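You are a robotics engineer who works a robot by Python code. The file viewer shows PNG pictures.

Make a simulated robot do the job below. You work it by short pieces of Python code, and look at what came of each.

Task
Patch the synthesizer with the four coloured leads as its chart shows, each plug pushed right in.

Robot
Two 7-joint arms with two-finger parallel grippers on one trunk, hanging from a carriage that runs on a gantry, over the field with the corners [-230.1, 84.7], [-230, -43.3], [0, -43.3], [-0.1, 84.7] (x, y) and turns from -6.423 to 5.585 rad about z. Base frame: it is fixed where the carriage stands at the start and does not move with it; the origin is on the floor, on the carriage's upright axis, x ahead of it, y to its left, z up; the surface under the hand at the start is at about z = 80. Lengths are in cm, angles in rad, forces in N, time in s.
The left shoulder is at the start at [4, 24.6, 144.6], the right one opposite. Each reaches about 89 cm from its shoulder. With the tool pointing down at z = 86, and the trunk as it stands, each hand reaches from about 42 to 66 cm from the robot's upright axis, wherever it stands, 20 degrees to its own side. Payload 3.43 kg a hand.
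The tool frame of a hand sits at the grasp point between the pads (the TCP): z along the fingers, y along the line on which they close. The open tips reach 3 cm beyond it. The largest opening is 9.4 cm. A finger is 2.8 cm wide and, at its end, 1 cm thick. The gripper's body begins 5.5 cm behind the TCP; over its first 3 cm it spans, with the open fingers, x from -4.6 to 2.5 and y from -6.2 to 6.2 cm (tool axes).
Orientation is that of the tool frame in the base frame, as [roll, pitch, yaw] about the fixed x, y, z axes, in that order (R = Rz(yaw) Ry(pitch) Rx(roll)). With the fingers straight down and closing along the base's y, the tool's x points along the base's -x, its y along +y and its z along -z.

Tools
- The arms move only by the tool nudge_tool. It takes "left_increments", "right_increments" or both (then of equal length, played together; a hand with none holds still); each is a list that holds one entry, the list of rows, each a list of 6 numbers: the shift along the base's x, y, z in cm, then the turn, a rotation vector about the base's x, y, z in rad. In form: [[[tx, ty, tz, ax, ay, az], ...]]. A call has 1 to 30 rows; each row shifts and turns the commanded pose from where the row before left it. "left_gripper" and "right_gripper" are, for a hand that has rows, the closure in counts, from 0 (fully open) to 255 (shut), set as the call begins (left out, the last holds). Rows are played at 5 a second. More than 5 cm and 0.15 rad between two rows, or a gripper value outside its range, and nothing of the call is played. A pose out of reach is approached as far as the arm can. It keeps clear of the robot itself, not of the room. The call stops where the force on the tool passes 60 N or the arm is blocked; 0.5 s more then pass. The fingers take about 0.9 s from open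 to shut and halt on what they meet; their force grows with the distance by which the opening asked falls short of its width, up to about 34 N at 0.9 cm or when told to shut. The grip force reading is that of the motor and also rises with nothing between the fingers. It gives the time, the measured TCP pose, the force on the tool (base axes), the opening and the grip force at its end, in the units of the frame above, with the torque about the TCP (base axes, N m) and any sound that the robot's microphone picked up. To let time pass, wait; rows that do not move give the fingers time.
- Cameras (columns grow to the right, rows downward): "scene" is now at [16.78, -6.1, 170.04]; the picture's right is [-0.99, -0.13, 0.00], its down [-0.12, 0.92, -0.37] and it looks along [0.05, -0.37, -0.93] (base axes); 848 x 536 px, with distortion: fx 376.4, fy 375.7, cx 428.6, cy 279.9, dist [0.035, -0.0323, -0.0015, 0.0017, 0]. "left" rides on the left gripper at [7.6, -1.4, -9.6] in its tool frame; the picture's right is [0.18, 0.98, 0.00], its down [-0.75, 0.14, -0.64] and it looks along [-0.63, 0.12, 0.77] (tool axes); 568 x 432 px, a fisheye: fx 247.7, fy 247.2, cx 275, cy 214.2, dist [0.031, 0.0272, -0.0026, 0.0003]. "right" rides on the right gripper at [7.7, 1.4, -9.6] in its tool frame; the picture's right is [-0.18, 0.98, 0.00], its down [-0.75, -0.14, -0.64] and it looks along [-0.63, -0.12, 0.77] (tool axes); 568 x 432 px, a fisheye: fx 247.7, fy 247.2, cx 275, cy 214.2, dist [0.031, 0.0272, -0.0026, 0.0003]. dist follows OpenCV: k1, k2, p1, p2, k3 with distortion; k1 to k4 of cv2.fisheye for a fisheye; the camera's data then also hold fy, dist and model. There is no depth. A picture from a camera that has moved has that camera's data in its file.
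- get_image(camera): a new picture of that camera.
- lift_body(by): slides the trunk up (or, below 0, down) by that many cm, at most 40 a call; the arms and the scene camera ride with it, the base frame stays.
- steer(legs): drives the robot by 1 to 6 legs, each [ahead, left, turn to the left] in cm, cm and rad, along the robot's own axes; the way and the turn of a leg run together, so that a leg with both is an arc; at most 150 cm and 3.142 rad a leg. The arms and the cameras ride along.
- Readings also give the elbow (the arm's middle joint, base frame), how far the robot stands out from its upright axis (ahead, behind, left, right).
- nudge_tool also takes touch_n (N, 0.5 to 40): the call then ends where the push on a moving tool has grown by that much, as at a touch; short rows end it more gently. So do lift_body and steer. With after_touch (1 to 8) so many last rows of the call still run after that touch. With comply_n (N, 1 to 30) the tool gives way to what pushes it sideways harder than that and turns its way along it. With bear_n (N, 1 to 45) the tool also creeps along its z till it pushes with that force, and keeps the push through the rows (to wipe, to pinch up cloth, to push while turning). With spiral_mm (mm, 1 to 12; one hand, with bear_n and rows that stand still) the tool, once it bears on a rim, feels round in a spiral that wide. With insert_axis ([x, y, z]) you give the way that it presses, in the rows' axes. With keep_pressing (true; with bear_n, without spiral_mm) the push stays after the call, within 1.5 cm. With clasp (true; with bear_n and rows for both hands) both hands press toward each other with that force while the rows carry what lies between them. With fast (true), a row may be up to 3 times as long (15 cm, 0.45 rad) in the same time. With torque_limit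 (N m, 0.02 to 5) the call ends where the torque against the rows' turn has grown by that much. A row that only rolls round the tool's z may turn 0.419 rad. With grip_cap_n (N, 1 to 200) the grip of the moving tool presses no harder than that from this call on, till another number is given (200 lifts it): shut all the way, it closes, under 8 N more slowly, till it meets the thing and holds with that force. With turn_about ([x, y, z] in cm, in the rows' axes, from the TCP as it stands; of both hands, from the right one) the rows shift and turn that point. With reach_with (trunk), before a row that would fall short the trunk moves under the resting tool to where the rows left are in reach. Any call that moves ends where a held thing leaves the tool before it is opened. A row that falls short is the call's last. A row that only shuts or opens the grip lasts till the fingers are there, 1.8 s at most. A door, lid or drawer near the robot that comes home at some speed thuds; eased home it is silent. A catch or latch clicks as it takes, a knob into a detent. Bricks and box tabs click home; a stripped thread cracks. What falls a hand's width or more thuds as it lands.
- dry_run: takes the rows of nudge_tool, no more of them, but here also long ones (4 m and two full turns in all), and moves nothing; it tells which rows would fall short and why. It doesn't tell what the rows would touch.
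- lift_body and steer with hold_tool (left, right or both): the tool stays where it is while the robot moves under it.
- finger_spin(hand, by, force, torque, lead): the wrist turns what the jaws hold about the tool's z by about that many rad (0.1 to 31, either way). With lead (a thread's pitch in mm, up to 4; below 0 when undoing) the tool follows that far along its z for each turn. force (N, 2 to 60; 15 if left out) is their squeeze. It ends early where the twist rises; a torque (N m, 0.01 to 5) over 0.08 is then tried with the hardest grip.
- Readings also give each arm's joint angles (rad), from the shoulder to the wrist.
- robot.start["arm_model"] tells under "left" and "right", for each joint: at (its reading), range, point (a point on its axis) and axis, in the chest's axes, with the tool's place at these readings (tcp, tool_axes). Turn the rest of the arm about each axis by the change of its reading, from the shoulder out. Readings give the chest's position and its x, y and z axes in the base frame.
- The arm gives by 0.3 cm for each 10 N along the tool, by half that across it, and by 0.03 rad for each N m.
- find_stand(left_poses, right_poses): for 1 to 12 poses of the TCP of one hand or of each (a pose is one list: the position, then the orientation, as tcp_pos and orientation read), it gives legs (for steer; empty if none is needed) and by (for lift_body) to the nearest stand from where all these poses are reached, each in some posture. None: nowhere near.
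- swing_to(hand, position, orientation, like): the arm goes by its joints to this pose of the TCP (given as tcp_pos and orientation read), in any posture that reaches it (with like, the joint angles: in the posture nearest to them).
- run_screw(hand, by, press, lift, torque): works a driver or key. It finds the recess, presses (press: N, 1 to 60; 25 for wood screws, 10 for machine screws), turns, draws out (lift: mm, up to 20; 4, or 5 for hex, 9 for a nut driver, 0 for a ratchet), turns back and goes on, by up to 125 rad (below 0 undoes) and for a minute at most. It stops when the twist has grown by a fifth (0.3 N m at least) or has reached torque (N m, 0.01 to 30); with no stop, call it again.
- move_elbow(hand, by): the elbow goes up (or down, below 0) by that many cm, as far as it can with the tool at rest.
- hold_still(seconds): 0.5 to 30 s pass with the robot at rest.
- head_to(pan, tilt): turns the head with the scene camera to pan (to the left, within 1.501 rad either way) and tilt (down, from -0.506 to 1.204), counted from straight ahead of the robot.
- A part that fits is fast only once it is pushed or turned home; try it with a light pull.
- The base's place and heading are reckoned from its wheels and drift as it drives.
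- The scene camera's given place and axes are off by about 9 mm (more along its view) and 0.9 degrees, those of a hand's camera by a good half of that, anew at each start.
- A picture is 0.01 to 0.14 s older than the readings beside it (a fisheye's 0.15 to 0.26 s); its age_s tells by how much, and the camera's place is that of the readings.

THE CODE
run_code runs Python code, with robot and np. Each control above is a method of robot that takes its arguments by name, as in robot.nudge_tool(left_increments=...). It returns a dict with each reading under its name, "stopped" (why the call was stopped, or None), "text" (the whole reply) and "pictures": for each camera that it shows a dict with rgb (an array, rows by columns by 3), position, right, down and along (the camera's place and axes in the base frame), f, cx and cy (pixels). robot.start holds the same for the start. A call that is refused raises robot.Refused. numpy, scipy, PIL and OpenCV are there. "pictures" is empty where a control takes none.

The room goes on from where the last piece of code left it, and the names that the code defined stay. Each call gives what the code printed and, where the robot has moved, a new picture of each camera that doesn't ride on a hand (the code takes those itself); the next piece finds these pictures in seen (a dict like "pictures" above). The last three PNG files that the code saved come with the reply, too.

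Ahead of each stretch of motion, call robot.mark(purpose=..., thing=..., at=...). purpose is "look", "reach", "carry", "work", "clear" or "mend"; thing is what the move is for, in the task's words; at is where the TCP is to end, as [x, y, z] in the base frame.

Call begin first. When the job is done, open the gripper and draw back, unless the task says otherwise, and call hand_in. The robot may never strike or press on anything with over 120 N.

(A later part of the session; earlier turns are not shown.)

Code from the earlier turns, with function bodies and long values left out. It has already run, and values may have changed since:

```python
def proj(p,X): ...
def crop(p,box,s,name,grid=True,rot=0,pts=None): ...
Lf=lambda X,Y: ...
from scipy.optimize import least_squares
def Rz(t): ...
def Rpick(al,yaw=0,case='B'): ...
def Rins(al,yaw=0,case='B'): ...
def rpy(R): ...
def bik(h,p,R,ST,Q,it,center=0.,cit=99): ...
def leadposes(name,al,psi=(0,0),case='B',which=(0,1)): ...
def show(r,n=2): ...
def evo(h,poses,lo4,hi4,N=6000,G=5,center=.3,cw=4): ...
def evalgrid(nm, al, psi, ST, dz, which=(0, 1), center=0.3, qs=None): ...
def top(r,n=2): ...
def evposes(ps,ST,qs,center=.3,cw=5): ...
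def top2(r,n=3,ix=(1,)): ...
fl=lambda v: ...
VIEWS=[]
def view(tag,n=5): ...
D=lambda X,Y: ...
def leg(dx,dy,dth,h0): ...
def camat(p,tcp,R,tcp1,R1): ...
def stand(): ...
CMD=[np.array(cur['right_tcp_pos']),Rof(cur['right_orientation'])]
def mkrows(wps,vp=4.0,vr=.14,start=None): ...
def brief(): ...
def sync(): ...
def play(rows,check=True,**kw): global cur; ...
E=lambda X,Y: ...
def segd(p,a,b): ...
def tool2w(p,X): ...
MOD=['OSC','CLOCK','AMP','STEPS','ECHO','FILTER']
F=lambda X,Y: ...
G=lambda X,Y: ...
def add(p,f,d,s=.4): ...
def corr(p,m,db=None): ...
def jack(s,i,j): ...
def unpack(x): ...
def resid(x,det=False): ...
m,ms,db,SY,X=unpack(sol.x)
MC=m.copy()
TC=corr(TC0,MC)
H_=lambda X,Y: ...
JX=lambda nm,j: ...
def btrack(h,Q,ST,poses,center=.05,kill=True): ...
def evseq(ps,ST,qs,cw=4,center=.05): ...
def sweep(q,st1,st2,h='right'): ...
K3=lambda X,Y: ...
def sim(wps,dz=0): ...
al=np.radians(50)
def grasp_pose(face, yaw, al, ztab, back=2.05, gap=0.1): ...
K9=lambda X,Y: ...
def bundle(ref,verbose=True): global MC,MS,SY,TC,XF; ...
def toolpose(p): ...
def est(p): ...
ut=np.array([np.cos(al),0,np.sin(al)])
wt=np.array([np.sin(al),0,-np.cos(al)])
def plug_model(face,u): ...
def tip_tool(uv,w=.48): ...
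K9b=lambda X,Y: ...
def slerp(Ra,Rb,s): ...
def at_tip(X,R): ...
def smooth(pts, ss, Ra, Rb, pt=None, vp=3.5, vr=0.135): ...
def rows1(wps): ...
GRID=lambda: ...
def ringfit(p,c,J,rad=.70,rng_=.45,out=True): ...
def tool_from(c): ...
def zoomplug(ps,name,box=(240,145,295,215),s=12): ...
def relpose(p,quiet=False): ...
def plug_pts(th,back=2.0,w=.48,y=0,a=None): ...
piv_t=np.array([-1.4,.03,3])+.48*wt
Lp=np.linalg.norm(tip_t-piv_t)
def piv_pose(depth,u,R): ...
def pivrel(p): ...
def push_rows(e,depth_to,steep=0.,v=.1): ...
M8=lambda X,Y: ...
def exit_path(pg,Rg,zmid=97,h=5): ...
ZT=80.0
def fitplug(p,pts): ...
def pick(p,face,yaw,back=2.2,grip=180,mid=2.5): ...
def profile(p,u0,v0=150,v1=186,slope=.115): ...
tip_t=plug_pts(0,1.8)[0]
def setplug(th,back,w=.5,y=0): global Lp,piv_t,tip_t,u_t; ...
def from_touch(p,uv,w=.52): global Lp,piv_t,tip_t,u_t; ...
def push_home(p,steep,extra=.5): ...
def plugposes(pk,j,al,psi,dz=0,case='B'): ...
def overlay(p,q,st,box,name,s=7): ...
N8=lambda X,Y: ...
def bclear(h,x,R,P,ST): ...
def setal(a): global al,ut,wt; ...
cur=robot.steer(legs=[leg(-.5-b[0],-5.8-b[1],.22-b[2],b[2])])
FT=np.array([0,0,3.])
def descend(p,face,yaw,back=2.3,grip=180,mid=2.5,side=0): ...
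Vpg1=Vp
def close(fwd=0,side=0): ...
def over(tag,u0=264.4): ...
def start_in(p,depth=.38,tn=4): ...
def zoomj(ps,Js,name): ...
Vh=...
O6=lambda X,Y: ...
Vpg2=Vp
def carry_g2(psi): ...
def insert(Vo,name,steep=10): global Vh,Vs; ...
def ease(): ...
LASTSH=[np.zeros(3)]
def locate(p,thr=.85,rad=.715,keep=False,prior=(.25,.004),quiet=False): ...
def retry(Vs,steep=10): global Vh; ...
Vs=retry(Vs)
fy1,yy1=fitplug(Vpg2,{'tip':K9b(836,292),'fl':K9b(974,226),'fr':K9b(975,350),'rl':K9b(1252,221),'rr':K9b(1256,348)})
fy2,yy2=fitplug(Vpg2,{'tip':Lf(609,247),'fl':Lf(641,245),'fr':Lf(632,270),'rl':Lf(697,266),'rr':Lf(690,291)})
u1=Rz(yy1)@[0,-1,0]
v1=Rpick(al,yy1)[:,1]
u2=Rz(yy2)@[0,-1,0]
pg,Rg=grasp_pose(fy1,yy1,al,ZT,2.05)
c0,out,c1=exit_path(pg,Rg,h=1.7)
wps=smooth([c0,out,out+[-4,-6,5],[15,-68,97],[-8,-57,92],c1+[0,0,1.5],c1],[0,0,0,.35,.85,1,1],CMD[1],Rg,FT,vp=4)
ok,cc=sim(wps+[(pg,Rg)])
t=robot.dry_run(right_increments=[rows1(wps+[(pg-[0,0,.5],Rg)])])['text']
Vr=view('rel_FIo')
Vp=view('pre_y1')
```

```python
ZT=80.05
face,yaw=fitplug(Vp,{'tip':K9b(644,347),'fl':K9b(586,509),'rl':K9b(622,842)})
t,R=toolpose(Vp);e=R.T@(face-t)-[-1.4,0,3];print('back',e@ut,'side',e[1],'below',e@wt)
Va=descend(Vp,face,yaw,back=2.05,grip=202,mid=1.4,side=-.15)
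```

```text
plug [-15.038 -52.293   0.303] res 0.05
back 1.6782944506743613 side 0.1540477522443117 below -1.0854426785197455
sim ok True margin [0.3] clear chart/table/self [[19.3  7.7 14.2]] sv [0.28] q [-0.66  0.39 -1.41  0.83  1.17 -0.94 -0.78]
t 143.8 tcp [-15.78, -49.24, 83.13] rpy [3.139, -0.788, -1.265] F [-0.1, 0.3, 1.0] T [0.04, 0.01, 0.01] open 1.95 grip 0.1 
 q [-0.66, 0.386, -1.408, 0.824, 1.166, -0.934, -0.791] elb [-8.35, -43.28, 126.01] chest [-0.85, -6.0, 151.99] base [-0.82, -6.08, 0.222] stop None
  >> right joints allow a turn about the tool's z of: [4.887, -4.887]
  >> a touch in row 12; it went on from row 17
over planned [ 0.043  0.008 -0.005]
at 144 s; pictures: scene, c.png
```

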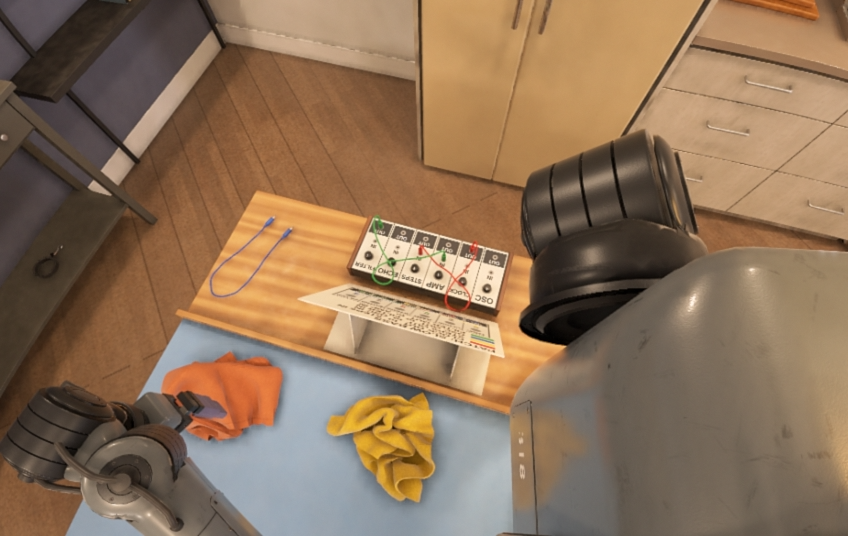

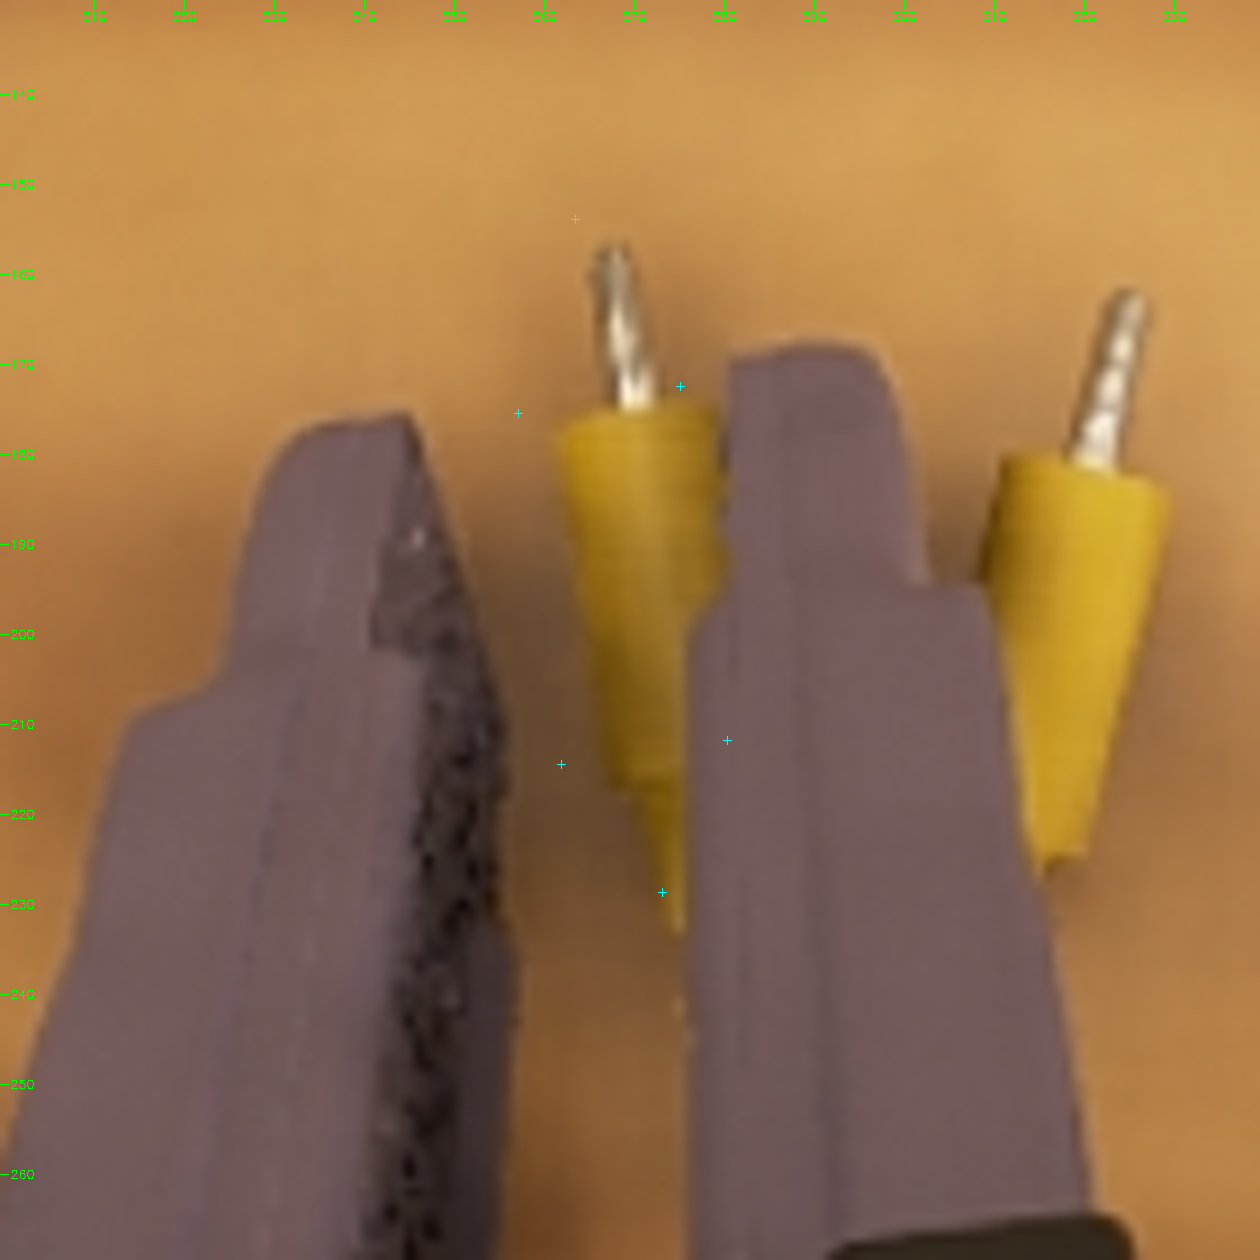

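```python
Vg=close();profile(Vg,264.2)
setplug(0,1.92,.64);Jt=JX('OSC',0);t0_=CMD[0]+CMD[1]@tip_t
psi=-.55;Ri=Rins(al+np.radians(2),psi)
wps=smooth([t0_,t0_+[.5,-.5,4],[-7,-55,91],[5,-55,92],Jt+[-1,0,4.3],Jt+[0,0,1.3]],[0,.08,.55,.95,1,1],CMD[1],Ri,vp=2.8)+[(at_tip(Jt+[0,0,.8],Ri),Ri)]
R2=Rins(np.radians(58),psi);ex=[(at_tip(Jt-[0,0,.6],Ri),Ri),(at_tip(Jt-[0,0,1.9],R2),R2)]
ok,cc=sim(wps+ex);t=robot.dry_run(right_increments=[mkrows(wps+ex,9,9)])['text'];print(t,len(wps))
assert ok and cc.min()>3 and 'every' in t and .95<cur['right_opening']<1.15
robot.mark(purpose='carry',thing='yellow plug to OSC IN',at=fl(at_tip(Jt,Ri)))
play(rows1(wps)+[[0]*6])
Vo=over('over_OSi',264.2)
```

```text
t 144.6 tcp [-15.79, -49.23, 83.13] rpy [3.141, -0.788, -1.265] F [0.8, 0.7, 0.0] T [-0.04, 0.04, 0.03] open 1.02 grip 33.3 
 q [-0.66, 0.386, -1.408, 0.822, 1.166, -0.934, -0.791] elb [-8.35, -43.28, 126.01] chest [-0.85, -6.0, 151.99] base [-0.82, -6.08, 0.222] stop None
  >> right joints allow a turn about the tool's z of: [4.887, -4.887]
v [150, 151, 152, 153, 154, 155, 156, 157, 158, 159, 160, 161, 162, 163, 164, 165, 166, 167, 168, 169, 170, 171, 172, 173, 174, 175, 176, 177, 178, 179, 180, 181, 182, 183, 184, 185]
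   [209, 209, 207, 207, 207, 206, 204, 199, 177, 177, 179, 181, 182, 178, 172, 168, 172, 185, 198, 219, 240, 239, 221, 202, 219, 236, 223, 190, 190, 190, 186, 179, 173, 166, 161, 157]
   [154, 155, 153, 152, 151, 150, 149, 148, 135, 143, 149, 153, 154, 151, 146, 141, 146, 160, 176, 198, 220, 220, 201, 179, 194, 208, 188, 148, 145, 144, 141, 135, 130, 124, 119, 116]
   [86, 86, 85, 84, 84, 84, 85, 89, 85, 100, 111, 117, 119, 116, 113, 109, 113, 128, 144, 167, 190, 189, 169, 146, 155, 155, 115, 60, 49, 49, 50, 48, 48, 46, 45, 46]
model tip px [263.904 157.173] edge [264.908 175.229]
sim ok True margin [0.2] clear chart/table/self [[15.4  7.4 14.4]] sv [0.24] q [-0.41  1.25 -1.42  1.25  0.66  0.42  0.82]
every row is in reach 19
t 148.9 tcp [11.44, -57.04, 90.96] rpy [-3.138, 0.751, -2.122] F [0.4, 0.1, -1.2] T [-0.05, -0.01, 0.03] open 1.02 grip 33.9 
 q [-0.606, 1.162, -1.196, 1.087, 0.829, 0.682, 0.901] elb [6.78, -60.33, 138.12] chest [-0.85, -5.99, 151.99] base [-0.82, -6.08, 0.222] stop None
  >> right joints allow a turn about the tool's z of: [3.84, -4.363]
rings [('OSi', 0.97), ('OSo', 0.99), ('CLi', 0.94), ('AMo', 0.91)] rms 0.1 shift [ 0.203 -0.086  0.18 ]
tip-jack [ 0.251 -0.154  1.015] axis [-0.018 -0.031 -0.999]
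v [150, 151, 152, 153, 154, 155, 156, 157, 158, 159, 160, 161, 162, 163, 164, 165, 166, 167, 168, 169, 170, 171, 172, 173, 174, 175, 176, 177, 178, 179, 180, 181, 182, 183, 184, 185]
   [208, 210, 211, 212, 211, 213, 214, 203, 128, 130, 133, 132, 130, 127, 122, 117, 112, 108, 105, 101, 98, 95, 92, 91, 95, 89, 76, 64, 63, 61, 61, 58, 54, 51, 49, 47]
   [188, 190, 191, 192, 192, 193, 194, 183, 108, 110, 114, 113, 110, 107, 103, 99, 95, 90, 88, 84, 80, 78, 75, 74, 76, 69, 54, 42, 41, 39, 40, 37, 35, 33, 32, 30]
   [150, 152, 152, 153, 153, 154, 156, 148, 76, 80, 85, 85, 83, 81, 78, 74, 71, 66, 65, 62, 59, 57, 54, 54, 55, 44, 24, 8, 6, 5, 7, 5, 5, 4, 4, 4]
at 149 s; pictures: scene, a.png, c.png
```

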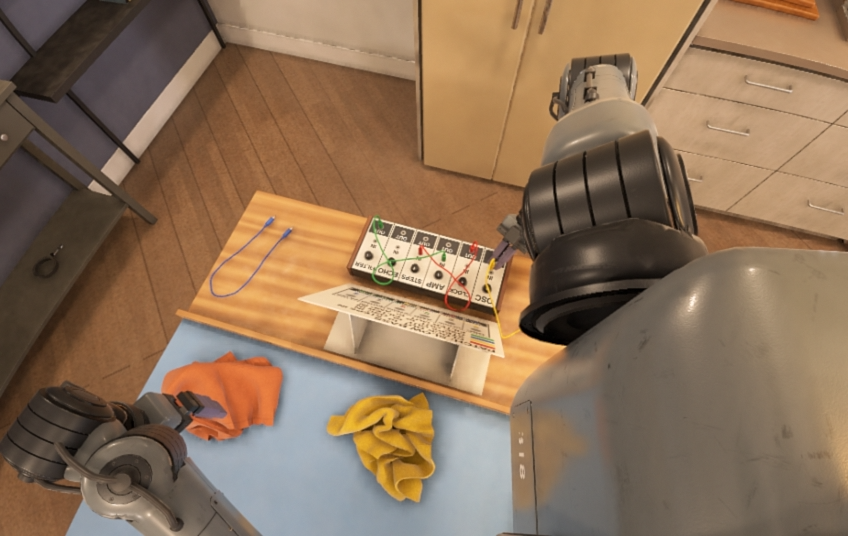

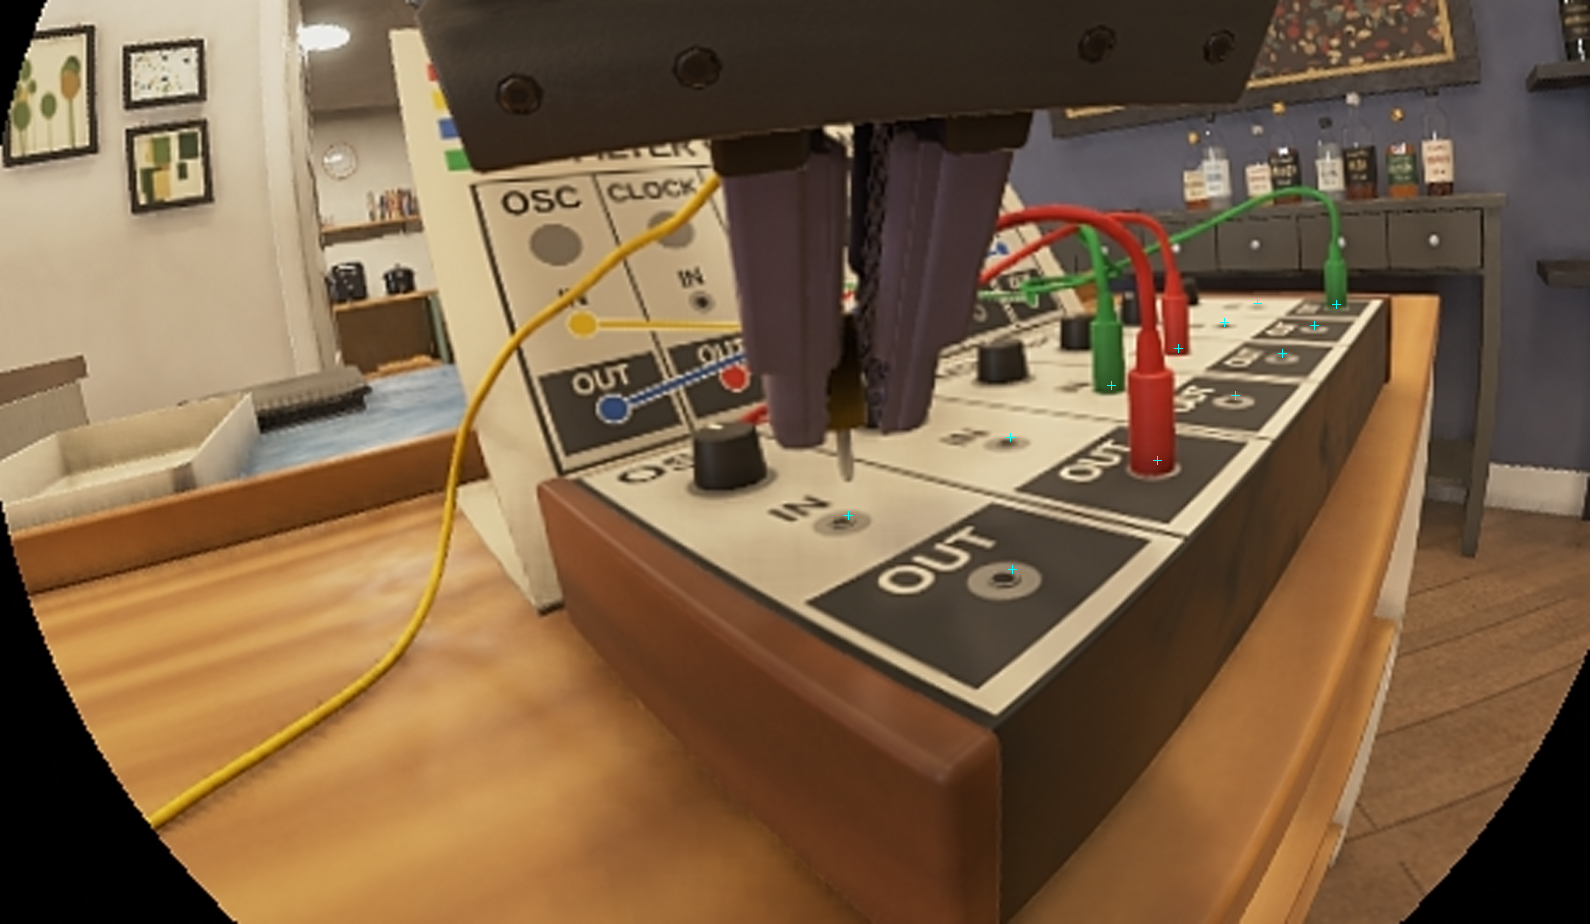

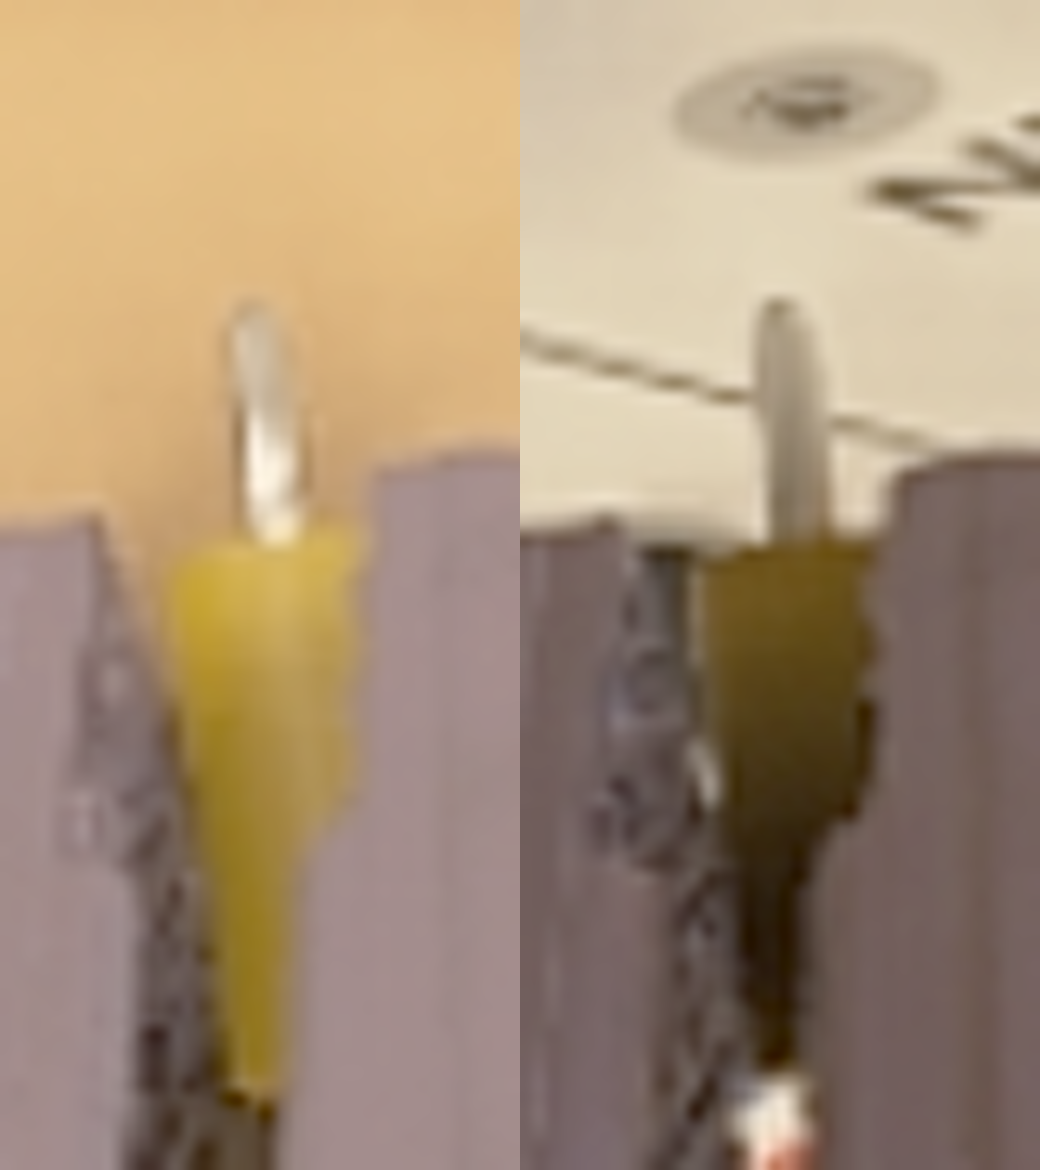

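```python
setplug(.5,1.89,.66,.03)
insert(Vo,'yellow plug into OSC IN',13)
```

```text
model tip px [264.273 157.303] edge [265.345 175.559]
tip-jack [ 0.194 -0.19   1.057] axis [-0.023 -0.039 -0.999]
t 149.8 tcp [11.31, -56.92, 90.24] rpy [-3.14, 0.75, -2.124] F [-0.4, 0.4, -0.7] T [-0.01, -0.03, -0.01] open 1.02 grip 34.0 
 q [-0.599, 1.136, -1.194, 1.059, 0.82, 0.691, 0.895] elb [6.33, -60.03, 137.39] chest [-0.86, -5.99, 151.99] base [-0.82, -6.08, 0.222] stop None
  >> right joints allow a turn about the tool's z of: [3.84, -4.363]
tip-jack [0.005 0.002 0.483]
t 152.3 tcp [11.38, -56.99, 89.28] rpy [-3.137, 0.752, -2.123] F [-0.9, -1.2, 3.7] T [0.04, -0.03, 0.04] open 1.02 grip 34.1 
 q [-0.578, 1.098, -1.185, 1.005, 0.801, 0.717, 0.894] elb [5.93, -59.4, 136.4] chest [-0.86, -6.02, 151.99] base [-0.82, -6.08, 0.222] stop None
  >> right joints allow a turn about the tool's z of: [3.84, -4.363]
rings [('OSo', 0.99), ('CLi', 0.91)] rms 0.09 shift [ 0.284 -0.083  0.192]
tip-jack now [ 0.026  0.04  -0.694]
rings [('OSo', 0.98), ('CLi', 0.91)] rms 0.12 shift [ 0.305 -0.093  0.188]
pivot-jack [0.11  0.163 2.588]
finger corner over the face 0.32
t 154.3 tcp [11.65, -56.67, 89.45] rpy [-3.14, 0.585, -2.124] F [0.4, -2.0, -1.9] T [-0.07, -0.02, -0.04] open 1.02 grip 34.1 
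 q [-0.49, 1.248, -1.333, 1.248, 0.679, 0.461, 0.812] elb [9.7, -60.65, 139.74] chest [-0.87, -6.0, 151.92] base [-0.82, -6.09, 0.222] stop stopped in row 8 (right hand): the force on the tool changed by as much as was asked; the commanded pose now lies on the row's line, as far along as the tool got
  >> right joints allow a turn about the tool's z of: [3.665, -4.014]
  >> stopped in row 8 (right hand): the force on the tool changed by as much as was asked; the commanded pose now lies on the row's line, as far along as the tool got
pivot-jack [0.215 0.291 2.308]
gap 0.41756407017319974
at 154 s; pictures: scene, a.png, b.png
```

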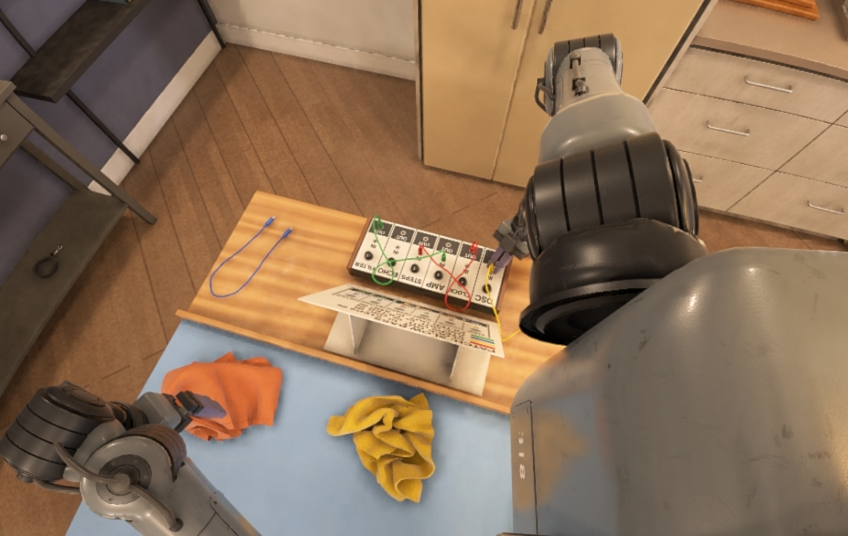

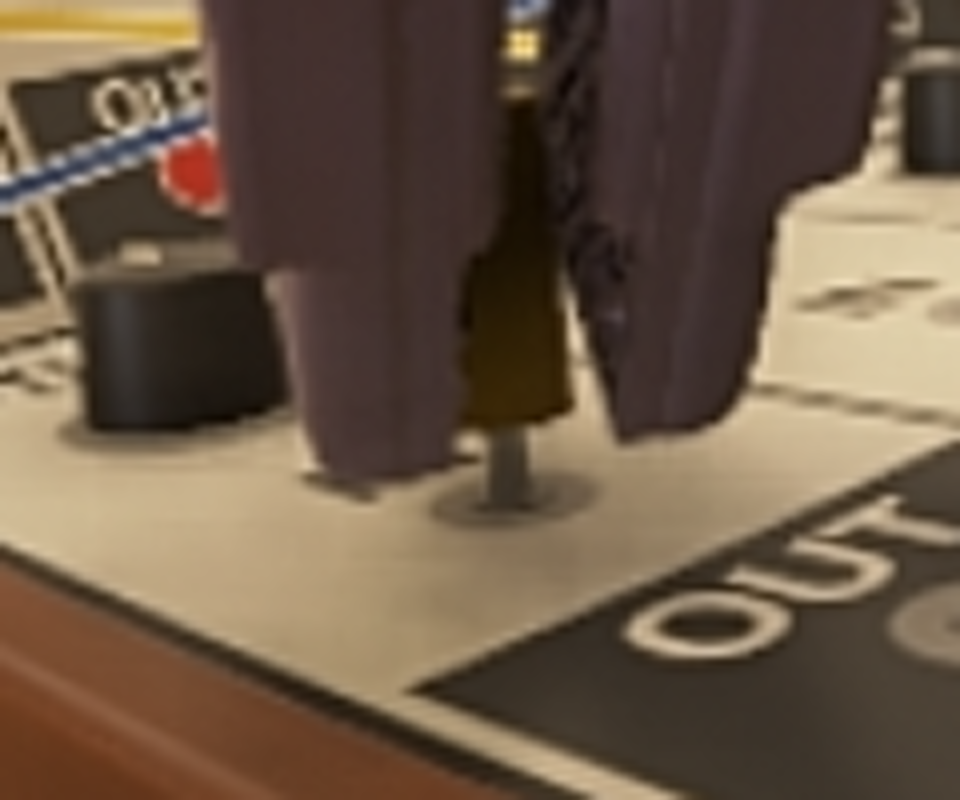

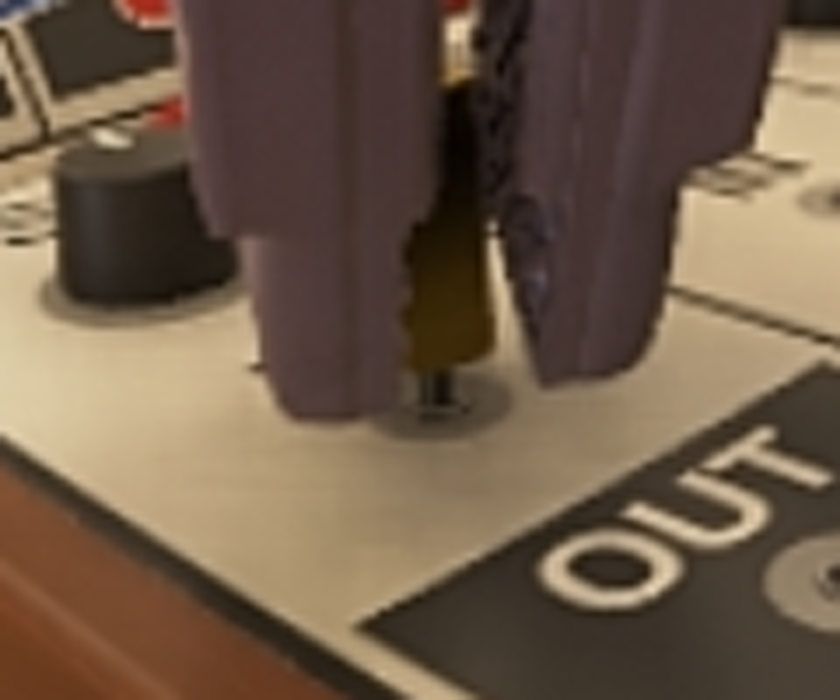

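```python
import inspect
V=view('again');pivrel(V);relpose(V);print(CMD[0],rpy(CMD[1]),Lp,u_t,CMD[1]@u_t)
crop(V,(210,130,330,230),8,'a.png',rot=2,grid=False)
crop(V,(0,0,568,432),2,'b.png',rot=2,grid=False)
```

```text
pivot-jack [0.217 0.274 2.307]
rings [('OSo', 0.99), ('CLi', 0.95), ('AMo', 0.95), ('STo', 0.88)] rms 0.06 shift [ 0.345 -0.006  0.146]
tip-jack [-0.133 -0.285 -0.917] axis [-0.105 -0.17  -0.98 ]
[ 11.65 -56.67  89.45] [-3.14, 0.585, -2.124] 3.29 [0.713 0.    0.701] [-0.108 -0.177 -0.978]
at 154 s; pictures: a.png, b.png
```

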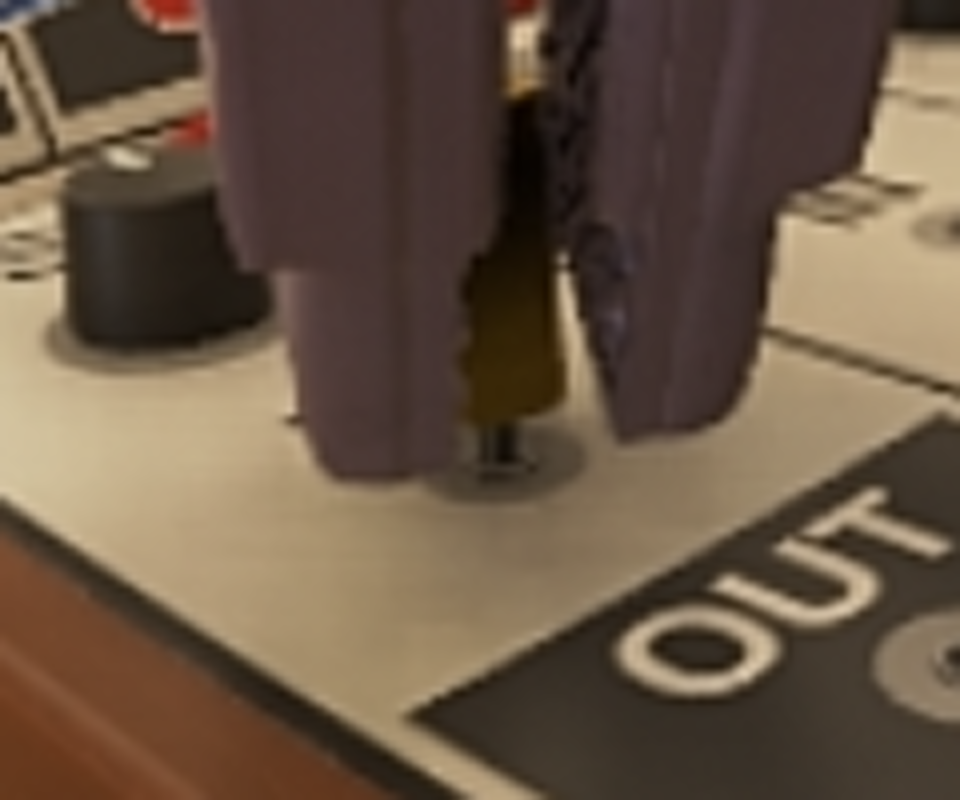

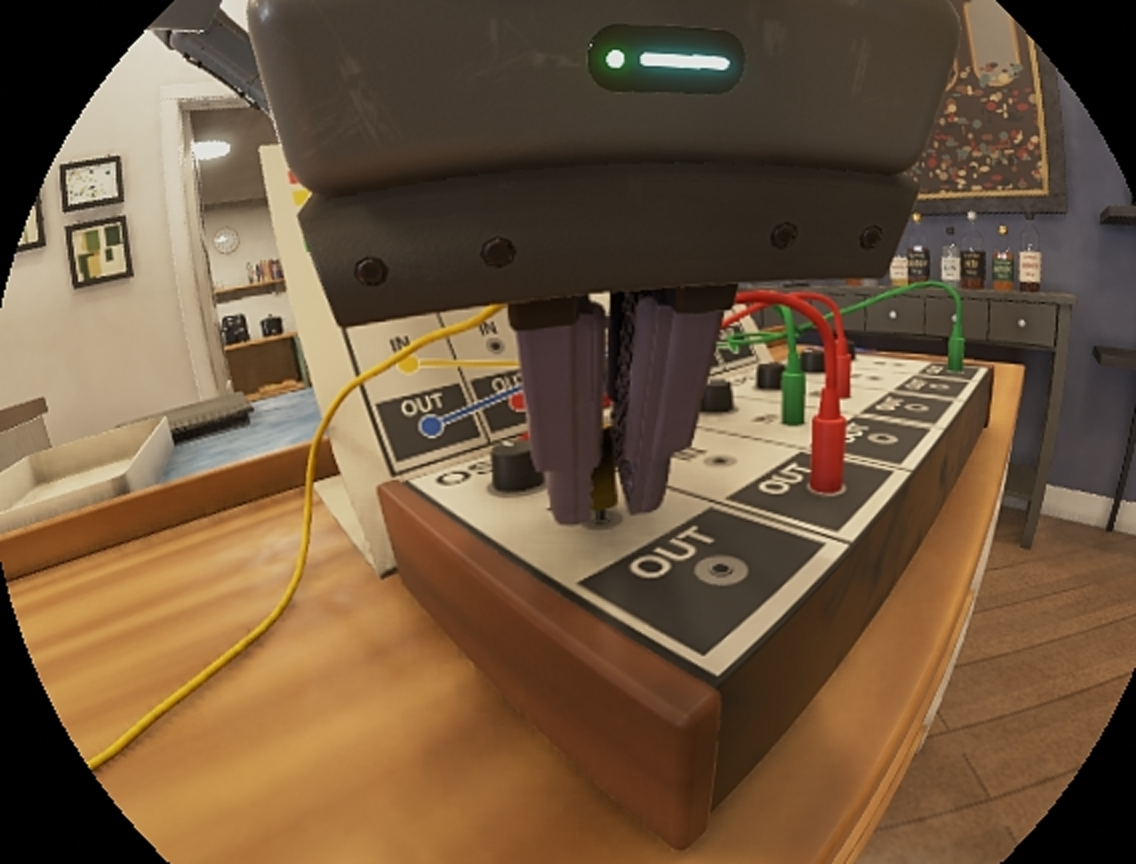

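```python
robot.mark(purpose='work',thing='yellow plug into OSC IN',at=fl(CMD[0]+[-.2,-.26,-.6]))
play([[-.1,-.13,-.03,0,0,0]]*2+[[0]*6]*2,check=False,touch_n=10)
print(cur.get('right_mean force'))
V=view('upright');pivrel(V)
crop(V,(210,130,330,230),8,'a.png',rot=2,grid=False)
```

```text
t 155.3 tcp [11.63, -56.71, 89.43] rpy [-3.141, 0.594, -2.126] F [2.8, 1.1, -0.1] T [0.15, -0.11, -0.01] open 1.02 grip 33.9 
 q [-0.496, 1.241, -1.33, 1.232, 0.689, 0.475, 0.819] elb [9.4, -60.82, 139.73] chest [-0.85, -5.95, 151.94] base [-0.82, -6.08, 0.222] stop None
  >> right joints allow a turn about the tool's z of: [3.665, -4.189]
[1.72, 0.45, -0.17]
pivot-jack [0.203 0.25  2.317]
at 155 s; pictures: scene, a.png
```

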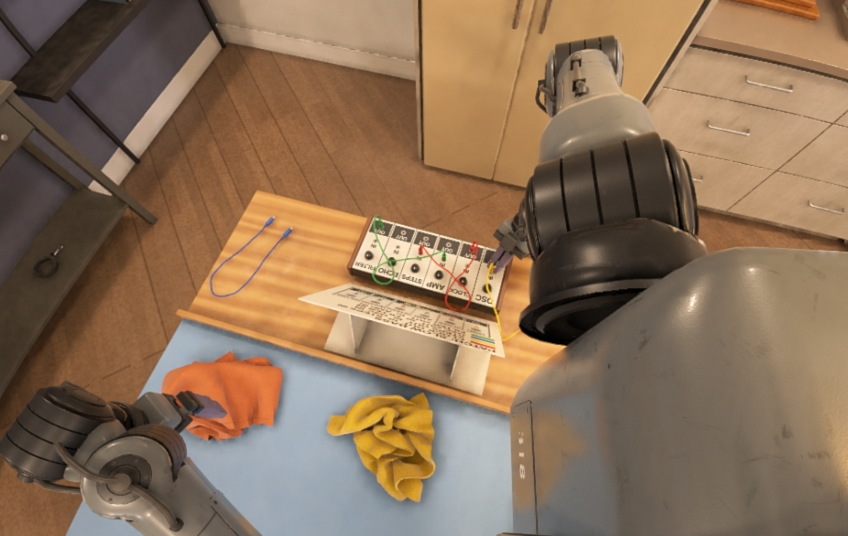

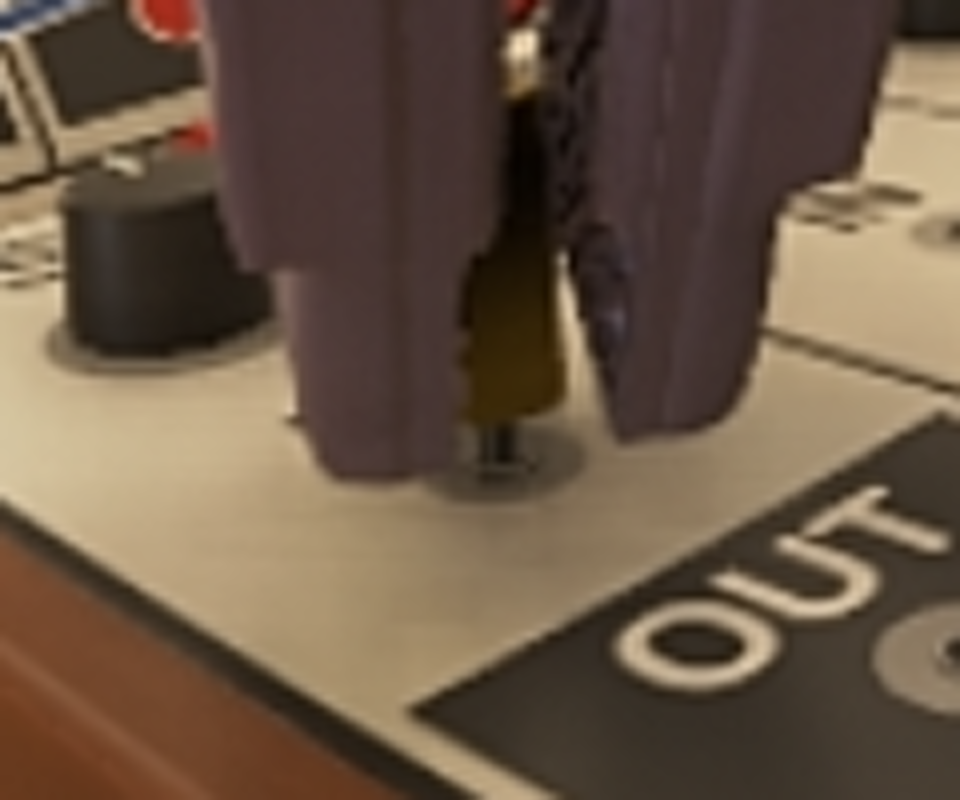

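```python
c=locate(V);t,R=tool_from(c)
dirc=c['position']-Jt;dirc[2]=0;dirc/=np.linalg.norm(dirc)
for g in (0,.2,.4,.5,.6,.8): print(g,proj(c,Jt+.6*dirc+[0,0,g]))
print('jack',proj(c,Jt))
profile(V,266.0,160,190)
for y in(-.51,.51,-1.5,1.5): print('corner',t+R@[1.4,y,3]-Jt,t+R@[-1.4,y,3]-Jt,proj(c,t+R@[1.4,y,3]))
th=np.linspace(0,2*np.pi,24)
pts=np.vstack([proj(c,Jt+np.c_[.6*np.cos(th),.6*np.sin(th),0*th+.42])]+[proj(c,t+R@[1.4,y,3]) for y in(-.51,.51,-1.5,1.5)])
crop(V,(235,150,305,215),14,'a.png',rot=2,grid=False,pts=pts)
print(t,CMD[0],cur['right_tcp_pos'])
```

```text
rings [('OSo', 0.99), ('CLi', 0.94), ('AMo', 0.94)] rms 0.06 shift [ 0.267 -0.158  0.041]
0 [266.647 167.381]
0.2 [266.935 170.172]
0.4 [267.226 172.994]
0.5 [267.373 174.416]
0.6 [267.521 175.846]
0.8 [267.819 178.728]
jack [267.071 171.491]
v [160, 161, 162, 163, 164, 165, 166, 167, 168, 169, 170, 171, 172, 173, 174, 175, 176, 177, 178, 179, 180, 181, 182, 183, 184, 185, 186, 187, 188, 189]
   [133, 133, 129, 125, 120, 118, 118, 86, 74, 58, 47, 61, 42, 45, 48, 50, 54, 57, 58, 59, 57, 57, 57, 56, 54, 51, 49, 47, 44, 42]
   [114, 113, 110, 106, 101, 100, 100, 72, 62, 48, 38, 53, 35, 38, 41, 42, 41, 41, 41, 41, 39, 39, 39, 38, 36, 35, 33, 32, 30, 28]
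   [87, 88, 85, 81, 77, 76, 79, 54, 48, 36, 26, 42, 24, 29, 32, 30, 22, 13, 9, 8, 7, 7, 7, 7, 6, 6, 6, 6, 7, 7]
corner [-0.195 -1.436  0.604] [1.024 0.534 2.176] [254.418 172.861]
corner [-1.063 -0.9    0.605] [0.156 1.07  2.178] [271.021 170.092]
corner [ 0.647 -1.956  0.602] [1.866 0.014 2.175] [238.684 175.599]
corner [-1.905 -0.379  0.607] [-0.686  1.59   2.179] [287.398 167.482]
[ 11.892 -56.782  89.577] [ 11.45 -56.93  89.39] [11.63, -56.71, 89.43]
at 155 s; pictures: a.png
```

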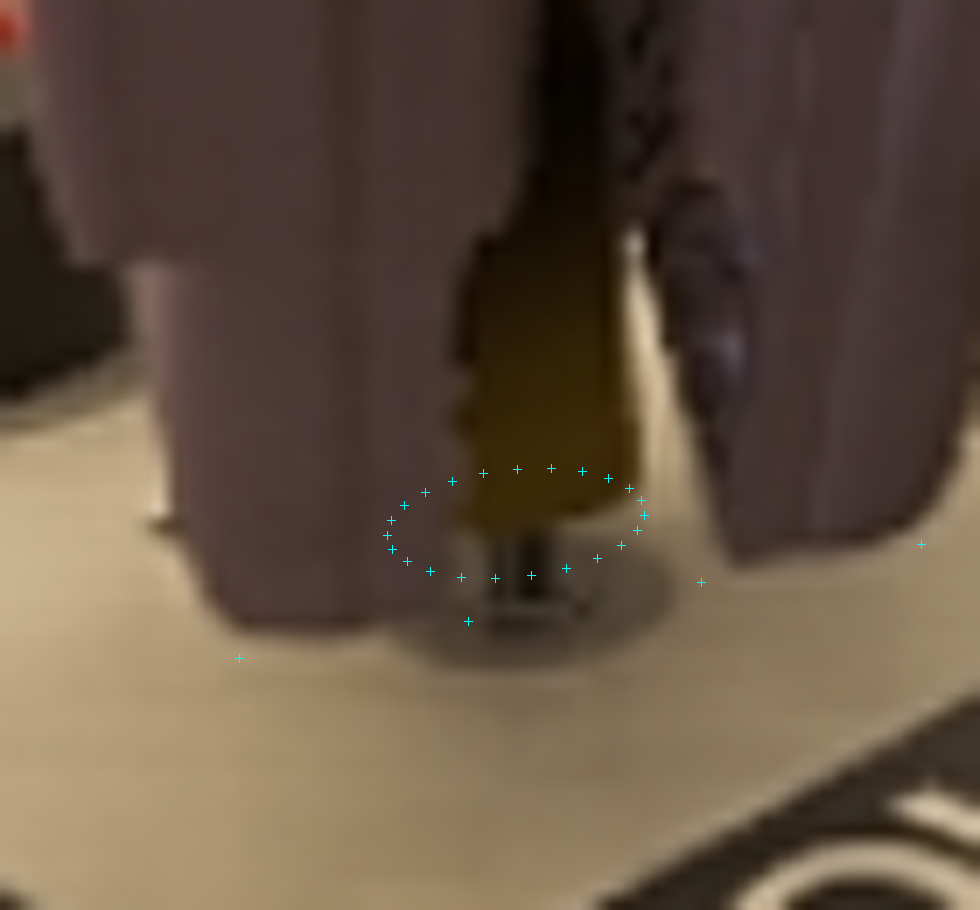

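```python
zoomplug([Vg,Vs,V],'c.png',box=(250,150,290,235),s=11)
for p in (Vg,Vs,V):
    profile(p,264.4,150,186)
print([ (i,v['tag']) for i,v in enumerate(VIEWS)])
for th_ in (3,0,-3,-6,-9):
    tp,e_,uu=plug_pts(np.radians(th_),1.89,.62,0.02);print(th_,proj(TC,tp),proj(TC,e_)[4])
print(piv_t,tip_t)
```

```text
v [150, 151, 152, 153, 154, 155, 156, 157, 158, 159, 160, 161, 162, 163, 164, 165, 166, 167, 168, 169, 170, 171, 172, 173, 174, 175, 176, 177, 178, 179, 180, 181, 182, 183, 184, 185]
   [210, 209, 207, 208, 207, 206, 204, 199, 180, 178, 179, 180, 181, 177, 171, 167, 171, 183, 196, 218, 239, 237, 213, 196, 215, 233, 219, 191, 189, 189, 186, 178, 172, 165, 160, 157]
   [155, 155, 153, 152, 151, 150, 149, 149, 137, 144, 149, 152, 153, 149, 144, 140, 145, 158, 172, 196, 219, 216, 191, 171, 189, 203, 183, 148, 144, 143, 141, 134, 129, 123, 118, 116]
   [86, 86, 85, 85, 84, 84, 85, 89, 86, 100, 110, 115, 117, 113, 110, 106, 111, 124, 139, 163, 187, 184, 158, 137, 149, 148, 109, 59, 49, 48, 50, 47, 46, 45, 44, 45]
v [150, 151, 152, 153, 154, 155, 156, 157, 158, 159, 160, 161, 162, 163, 164, 165, 166, 167, 168, 169, 170, 171, 172, 173, 174, 175, 176, 177, 178, 179, 180, 181, 182, 183, 184, 185]
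   [104, 159, 156, 153, 150, 147, 144, 140, 139, 136, 135, 134, 134, 123, 96, 89, 60, 58, 58, 59, 59, 61, 62, 64, 71, 71, 62, 55, 58, 58, 57, 55, 54, 52, 50, 48]
   [89, 140, 135, 131, 129, 126, 123, 120, 119, 116, 115, 113, 114, 105, 81, 76, 49, 49, 49, 50, 50, 51, 52, 54, 59, 57, 47, 37, 39, 39, 38, 36, 36, 35, 34, 32]
   [67, 111, 104, 101, 99, 97, 95, 92, 91, 89, 88, 87, 89, 82, 60, 60, 36, 38, 38, 39, 39, 39, 39, 40, 43, 38, 22, 7, 7, 7, 6, 5, 6, 5, 5, 4]
v [150, 151, 152, 153, 154, 155, 156, 157, 158, 159, 160, 161, 162, 163, 164, 165, 166, 167, 168, 169, 170, 171, 172, 173, 174, 175, 176, 177, 178, 179, 180, 181, 182, 183, 184, 185]
   [165, 157, 152, 149, 146, 143, 141, 139, 137, 133, 132, 133, 131, 128, 122, 120, 122, 91, 77, 64, 52, 63, 29, 29, 29, 30, 39, 54, 59, 58, 59, 59, 58, 56, 54, 52]
   [145, 135, 130, 127, 126, 123, 122, 119, 118, 113, 112, 114, 112, 108, 103, 101, 104, 76, 64, 53, 44, 55, 22, 23, 23, 22, 28, 39, 41, 40, 40, 40, 40, 39, 37, 36]
   [117, 104, 100, 97, 96, 94, 93, 92, 91, 87, 86, 88, 87, 83, 78, 78, 83, 58, 49, 41, 31, 43, 12, 15, 15, 12, 11, 14, 10, 7, 7, 8, 7, 7, 7, 6]
[(0, 'swing'), (1, 'standR'), (2, 'look'), (3, 'standR'), (4, 'lowered'), (5, 'pre_r1'), (6, 'at_r1'), (7, 'grip_r1'), (8, 'over_STi'), (9, 'in_STi'), (10, 're_STi'), (11, 'in2_STi'), (12, 'up_STi'), (13, 'home_STi'), (14, 'pull_STi'), (15, 'rel_STi'), (16, 'pre_r2'), (17, 'at'), (18, 'grip'), (19, 'lifted'), (20, 'over_CLo'), (21, 'start'), (22, 'start'), (23, 'start'), (24, 'home'), (25, 'pull'), (26, 'rel_CLo'), (27, 'up_CLo'), (28, 'standG'), (29, 'pre_g1'), (30, 'at'), (31, 'grip'), (32, 'over_AMi'), (33, 'near'), (34, 'start'), (35, 'start'), (36, 'home'), (37, 'pull'), (38, 'rel_AMi'), (39, 'pre_g2'), (40, 'at'), (41, 'grip'), (42, 'over_FIo'), (43, 'near'), (44,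 'start'), (45, 'start'), (46, 'home'), (47, 'pull'), (48, 'rel_FIo'), (49, 'pre_y1'), (50, 'at'), (51, 'grip'), (52, 'over_OSi'), (53, 'near'), (54, 'start'), (55, 'home'), (56, 'again'), (57, 'upright')]
3 [263.859 156.926] [265.132 175.873]
0 [264.305 157.633] [265.332 175.707]
-3 [264.758 158.451] [265.544 175.627]
-6 [265.217 159.376] [265.766 175.633]
-9 [265.68  160.404] [265.999 175.722]
[-0.933  0.03   2.533] [1.413 0.03  4.839]
at 155 s; pictures: c.png
```

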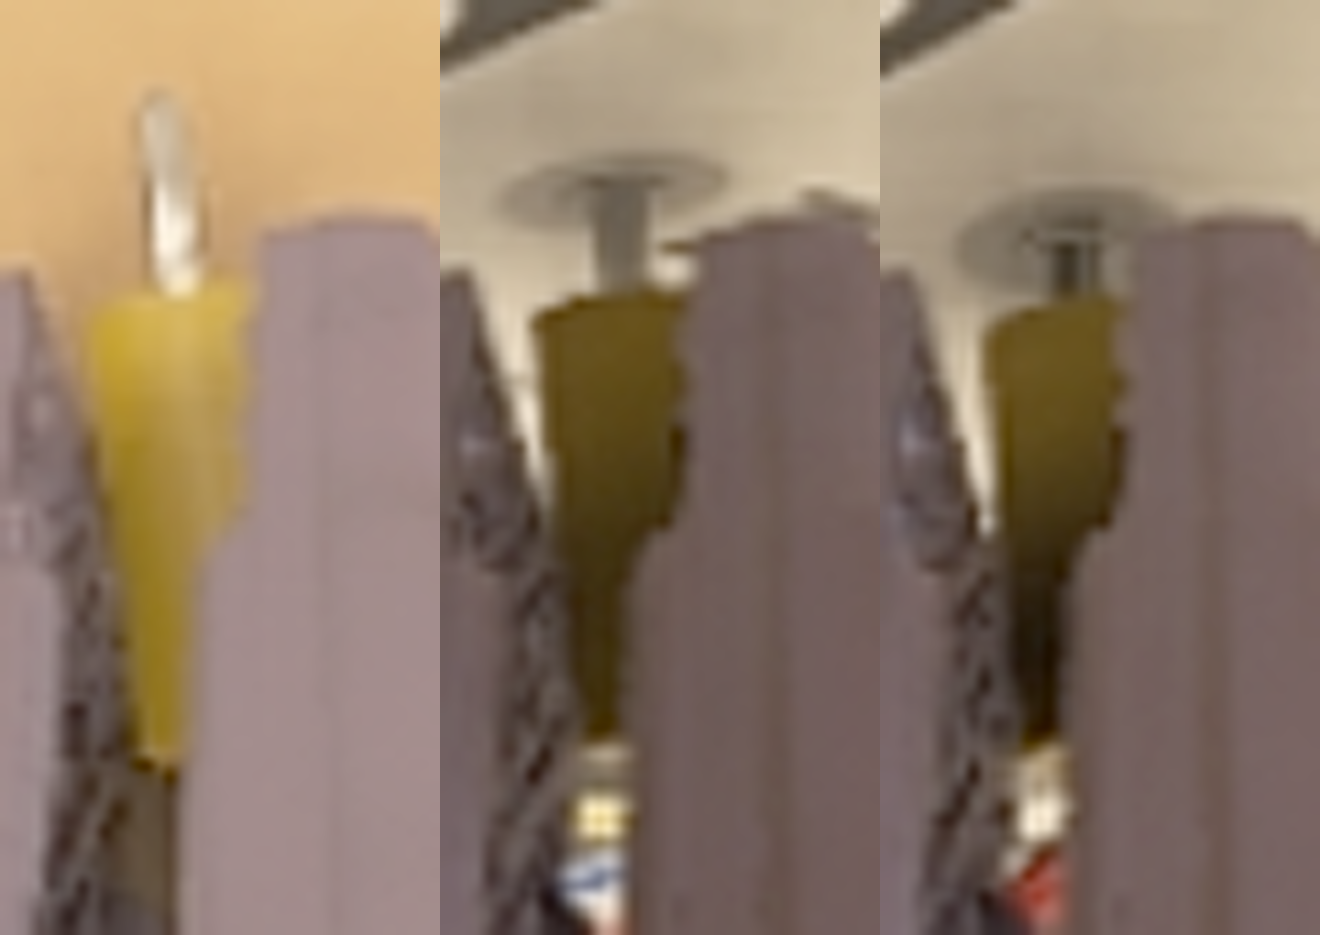

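```python
JJ={13:JX('STEPS',0),14:JX('STEPS',0),23:JX('CLOCK',1),24:JX('CLOCK',1),25:JX('CLOCK',1),35:JX('AMP',0),36:JX('AMP',0),37:JX('AMP',0),45:JX('FILTER',1),46:JX('FILTER',1),47:JX('FILTER',1),54:Jt,55:Jt,57:Jt}
sv_=LASTSH[0].copy()
for i,J in JJ.items():
    p=VIEWS[i]
    try:c=locate(p,quiet=True)
    except Exception as e: print(i,e);continue
    t,R=tool_from(c);h=R[:,2].copy();h[2]=0;h/=np.linalg.norm(h);s=R[:,1]
    a=t+R@[-1.4,0,3]-J;b=t+R@[1.4,0,3]-J
    print(i,p['tag'],'pitch',np.degrees(np.arccos(-R[2,2])).round(1),'rear',(a@h).round(2),(a@s).round(2),a[2].round(2),'front',(b@h).round(2),b[2].round(2),'edge v if flush',proj(c,J-.6*h).round(1))
LASTSH[0]=sv_
zoomplug([VIEWS[i] for i in (35,37,45,47,54,57)],'c.png',box=(252,155,282,200),s=9)
```

```text
13 home_STi pitch 33.7 rear 0.36 -0.02 1.84 front -1.97 0.29 edge v if flush [266.7 176.4]
14 pull_STi pitch 32.9 rear 0.4 -0.01 1.84 front -1.95 0.32 edge v if flush [266.6 176.2]
23 start pitch 40.1 rear 0.72 -0.02 2.78 front -1.43 0.98 edge v if flush [263.9 161.5]
24 home pitch 28.9 rear 0.68 -0.01 1.59 front -1.77 0.23 edge v if flush [266.5 177.4]
25 pull pitch 27.9 rear 0.7 -0.02 1.59 front -1.78 0.28 edge v if flush [266.6 177.1]
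35 start pitch 42.1 rear 0.68 0.0 2.89 front -1.4 1.01 edge v if flush [263.3 160.3]
36 home pitch 32.1 rear 0.61 -0.02 1.81 front -1.76 0.32 edge v if flush [266.2 175.2]
37 pull pitch 31.4 rear 0.64 0.0 1.8 front -1.75 0.34 edge v if flush [266.  175.1]
45 start pitch 42.5 rear 0.73 -0.03 2.92 front -1.33 1.03 edge v if flush [263.4 159.5]
46 home pitch 32.9 rear 0.74 -0.1 1.8 front -1.61 0.28 edge v if flush [266.9 174.3]
47 pull pitch 32.0 rear 0.72 -0.06 1.79 front -1.65 0.31 edge v if flush [266.5 174.4]
rings [('OSo', 0.98), ('CLi', 0.91)] rms 0.07 shift [ 0.267 -0.07   0.193]
54 start pitch 43.0 rear 0.85 -0.02 2.57 front -1.2 0.66 edge v if flush [263.6 164.1]
55 home pitch 33.5 rear 1.01 -0.07 2.16 front -1.32 0.61 edge v if flush [265.3 167.6]
57 upright pitch 34.2 rear 0.97 -0.07 2.18 front -1.34 0.61 edge v if flush [265.2 167.7]
at 155 s; pictures: c.png
```

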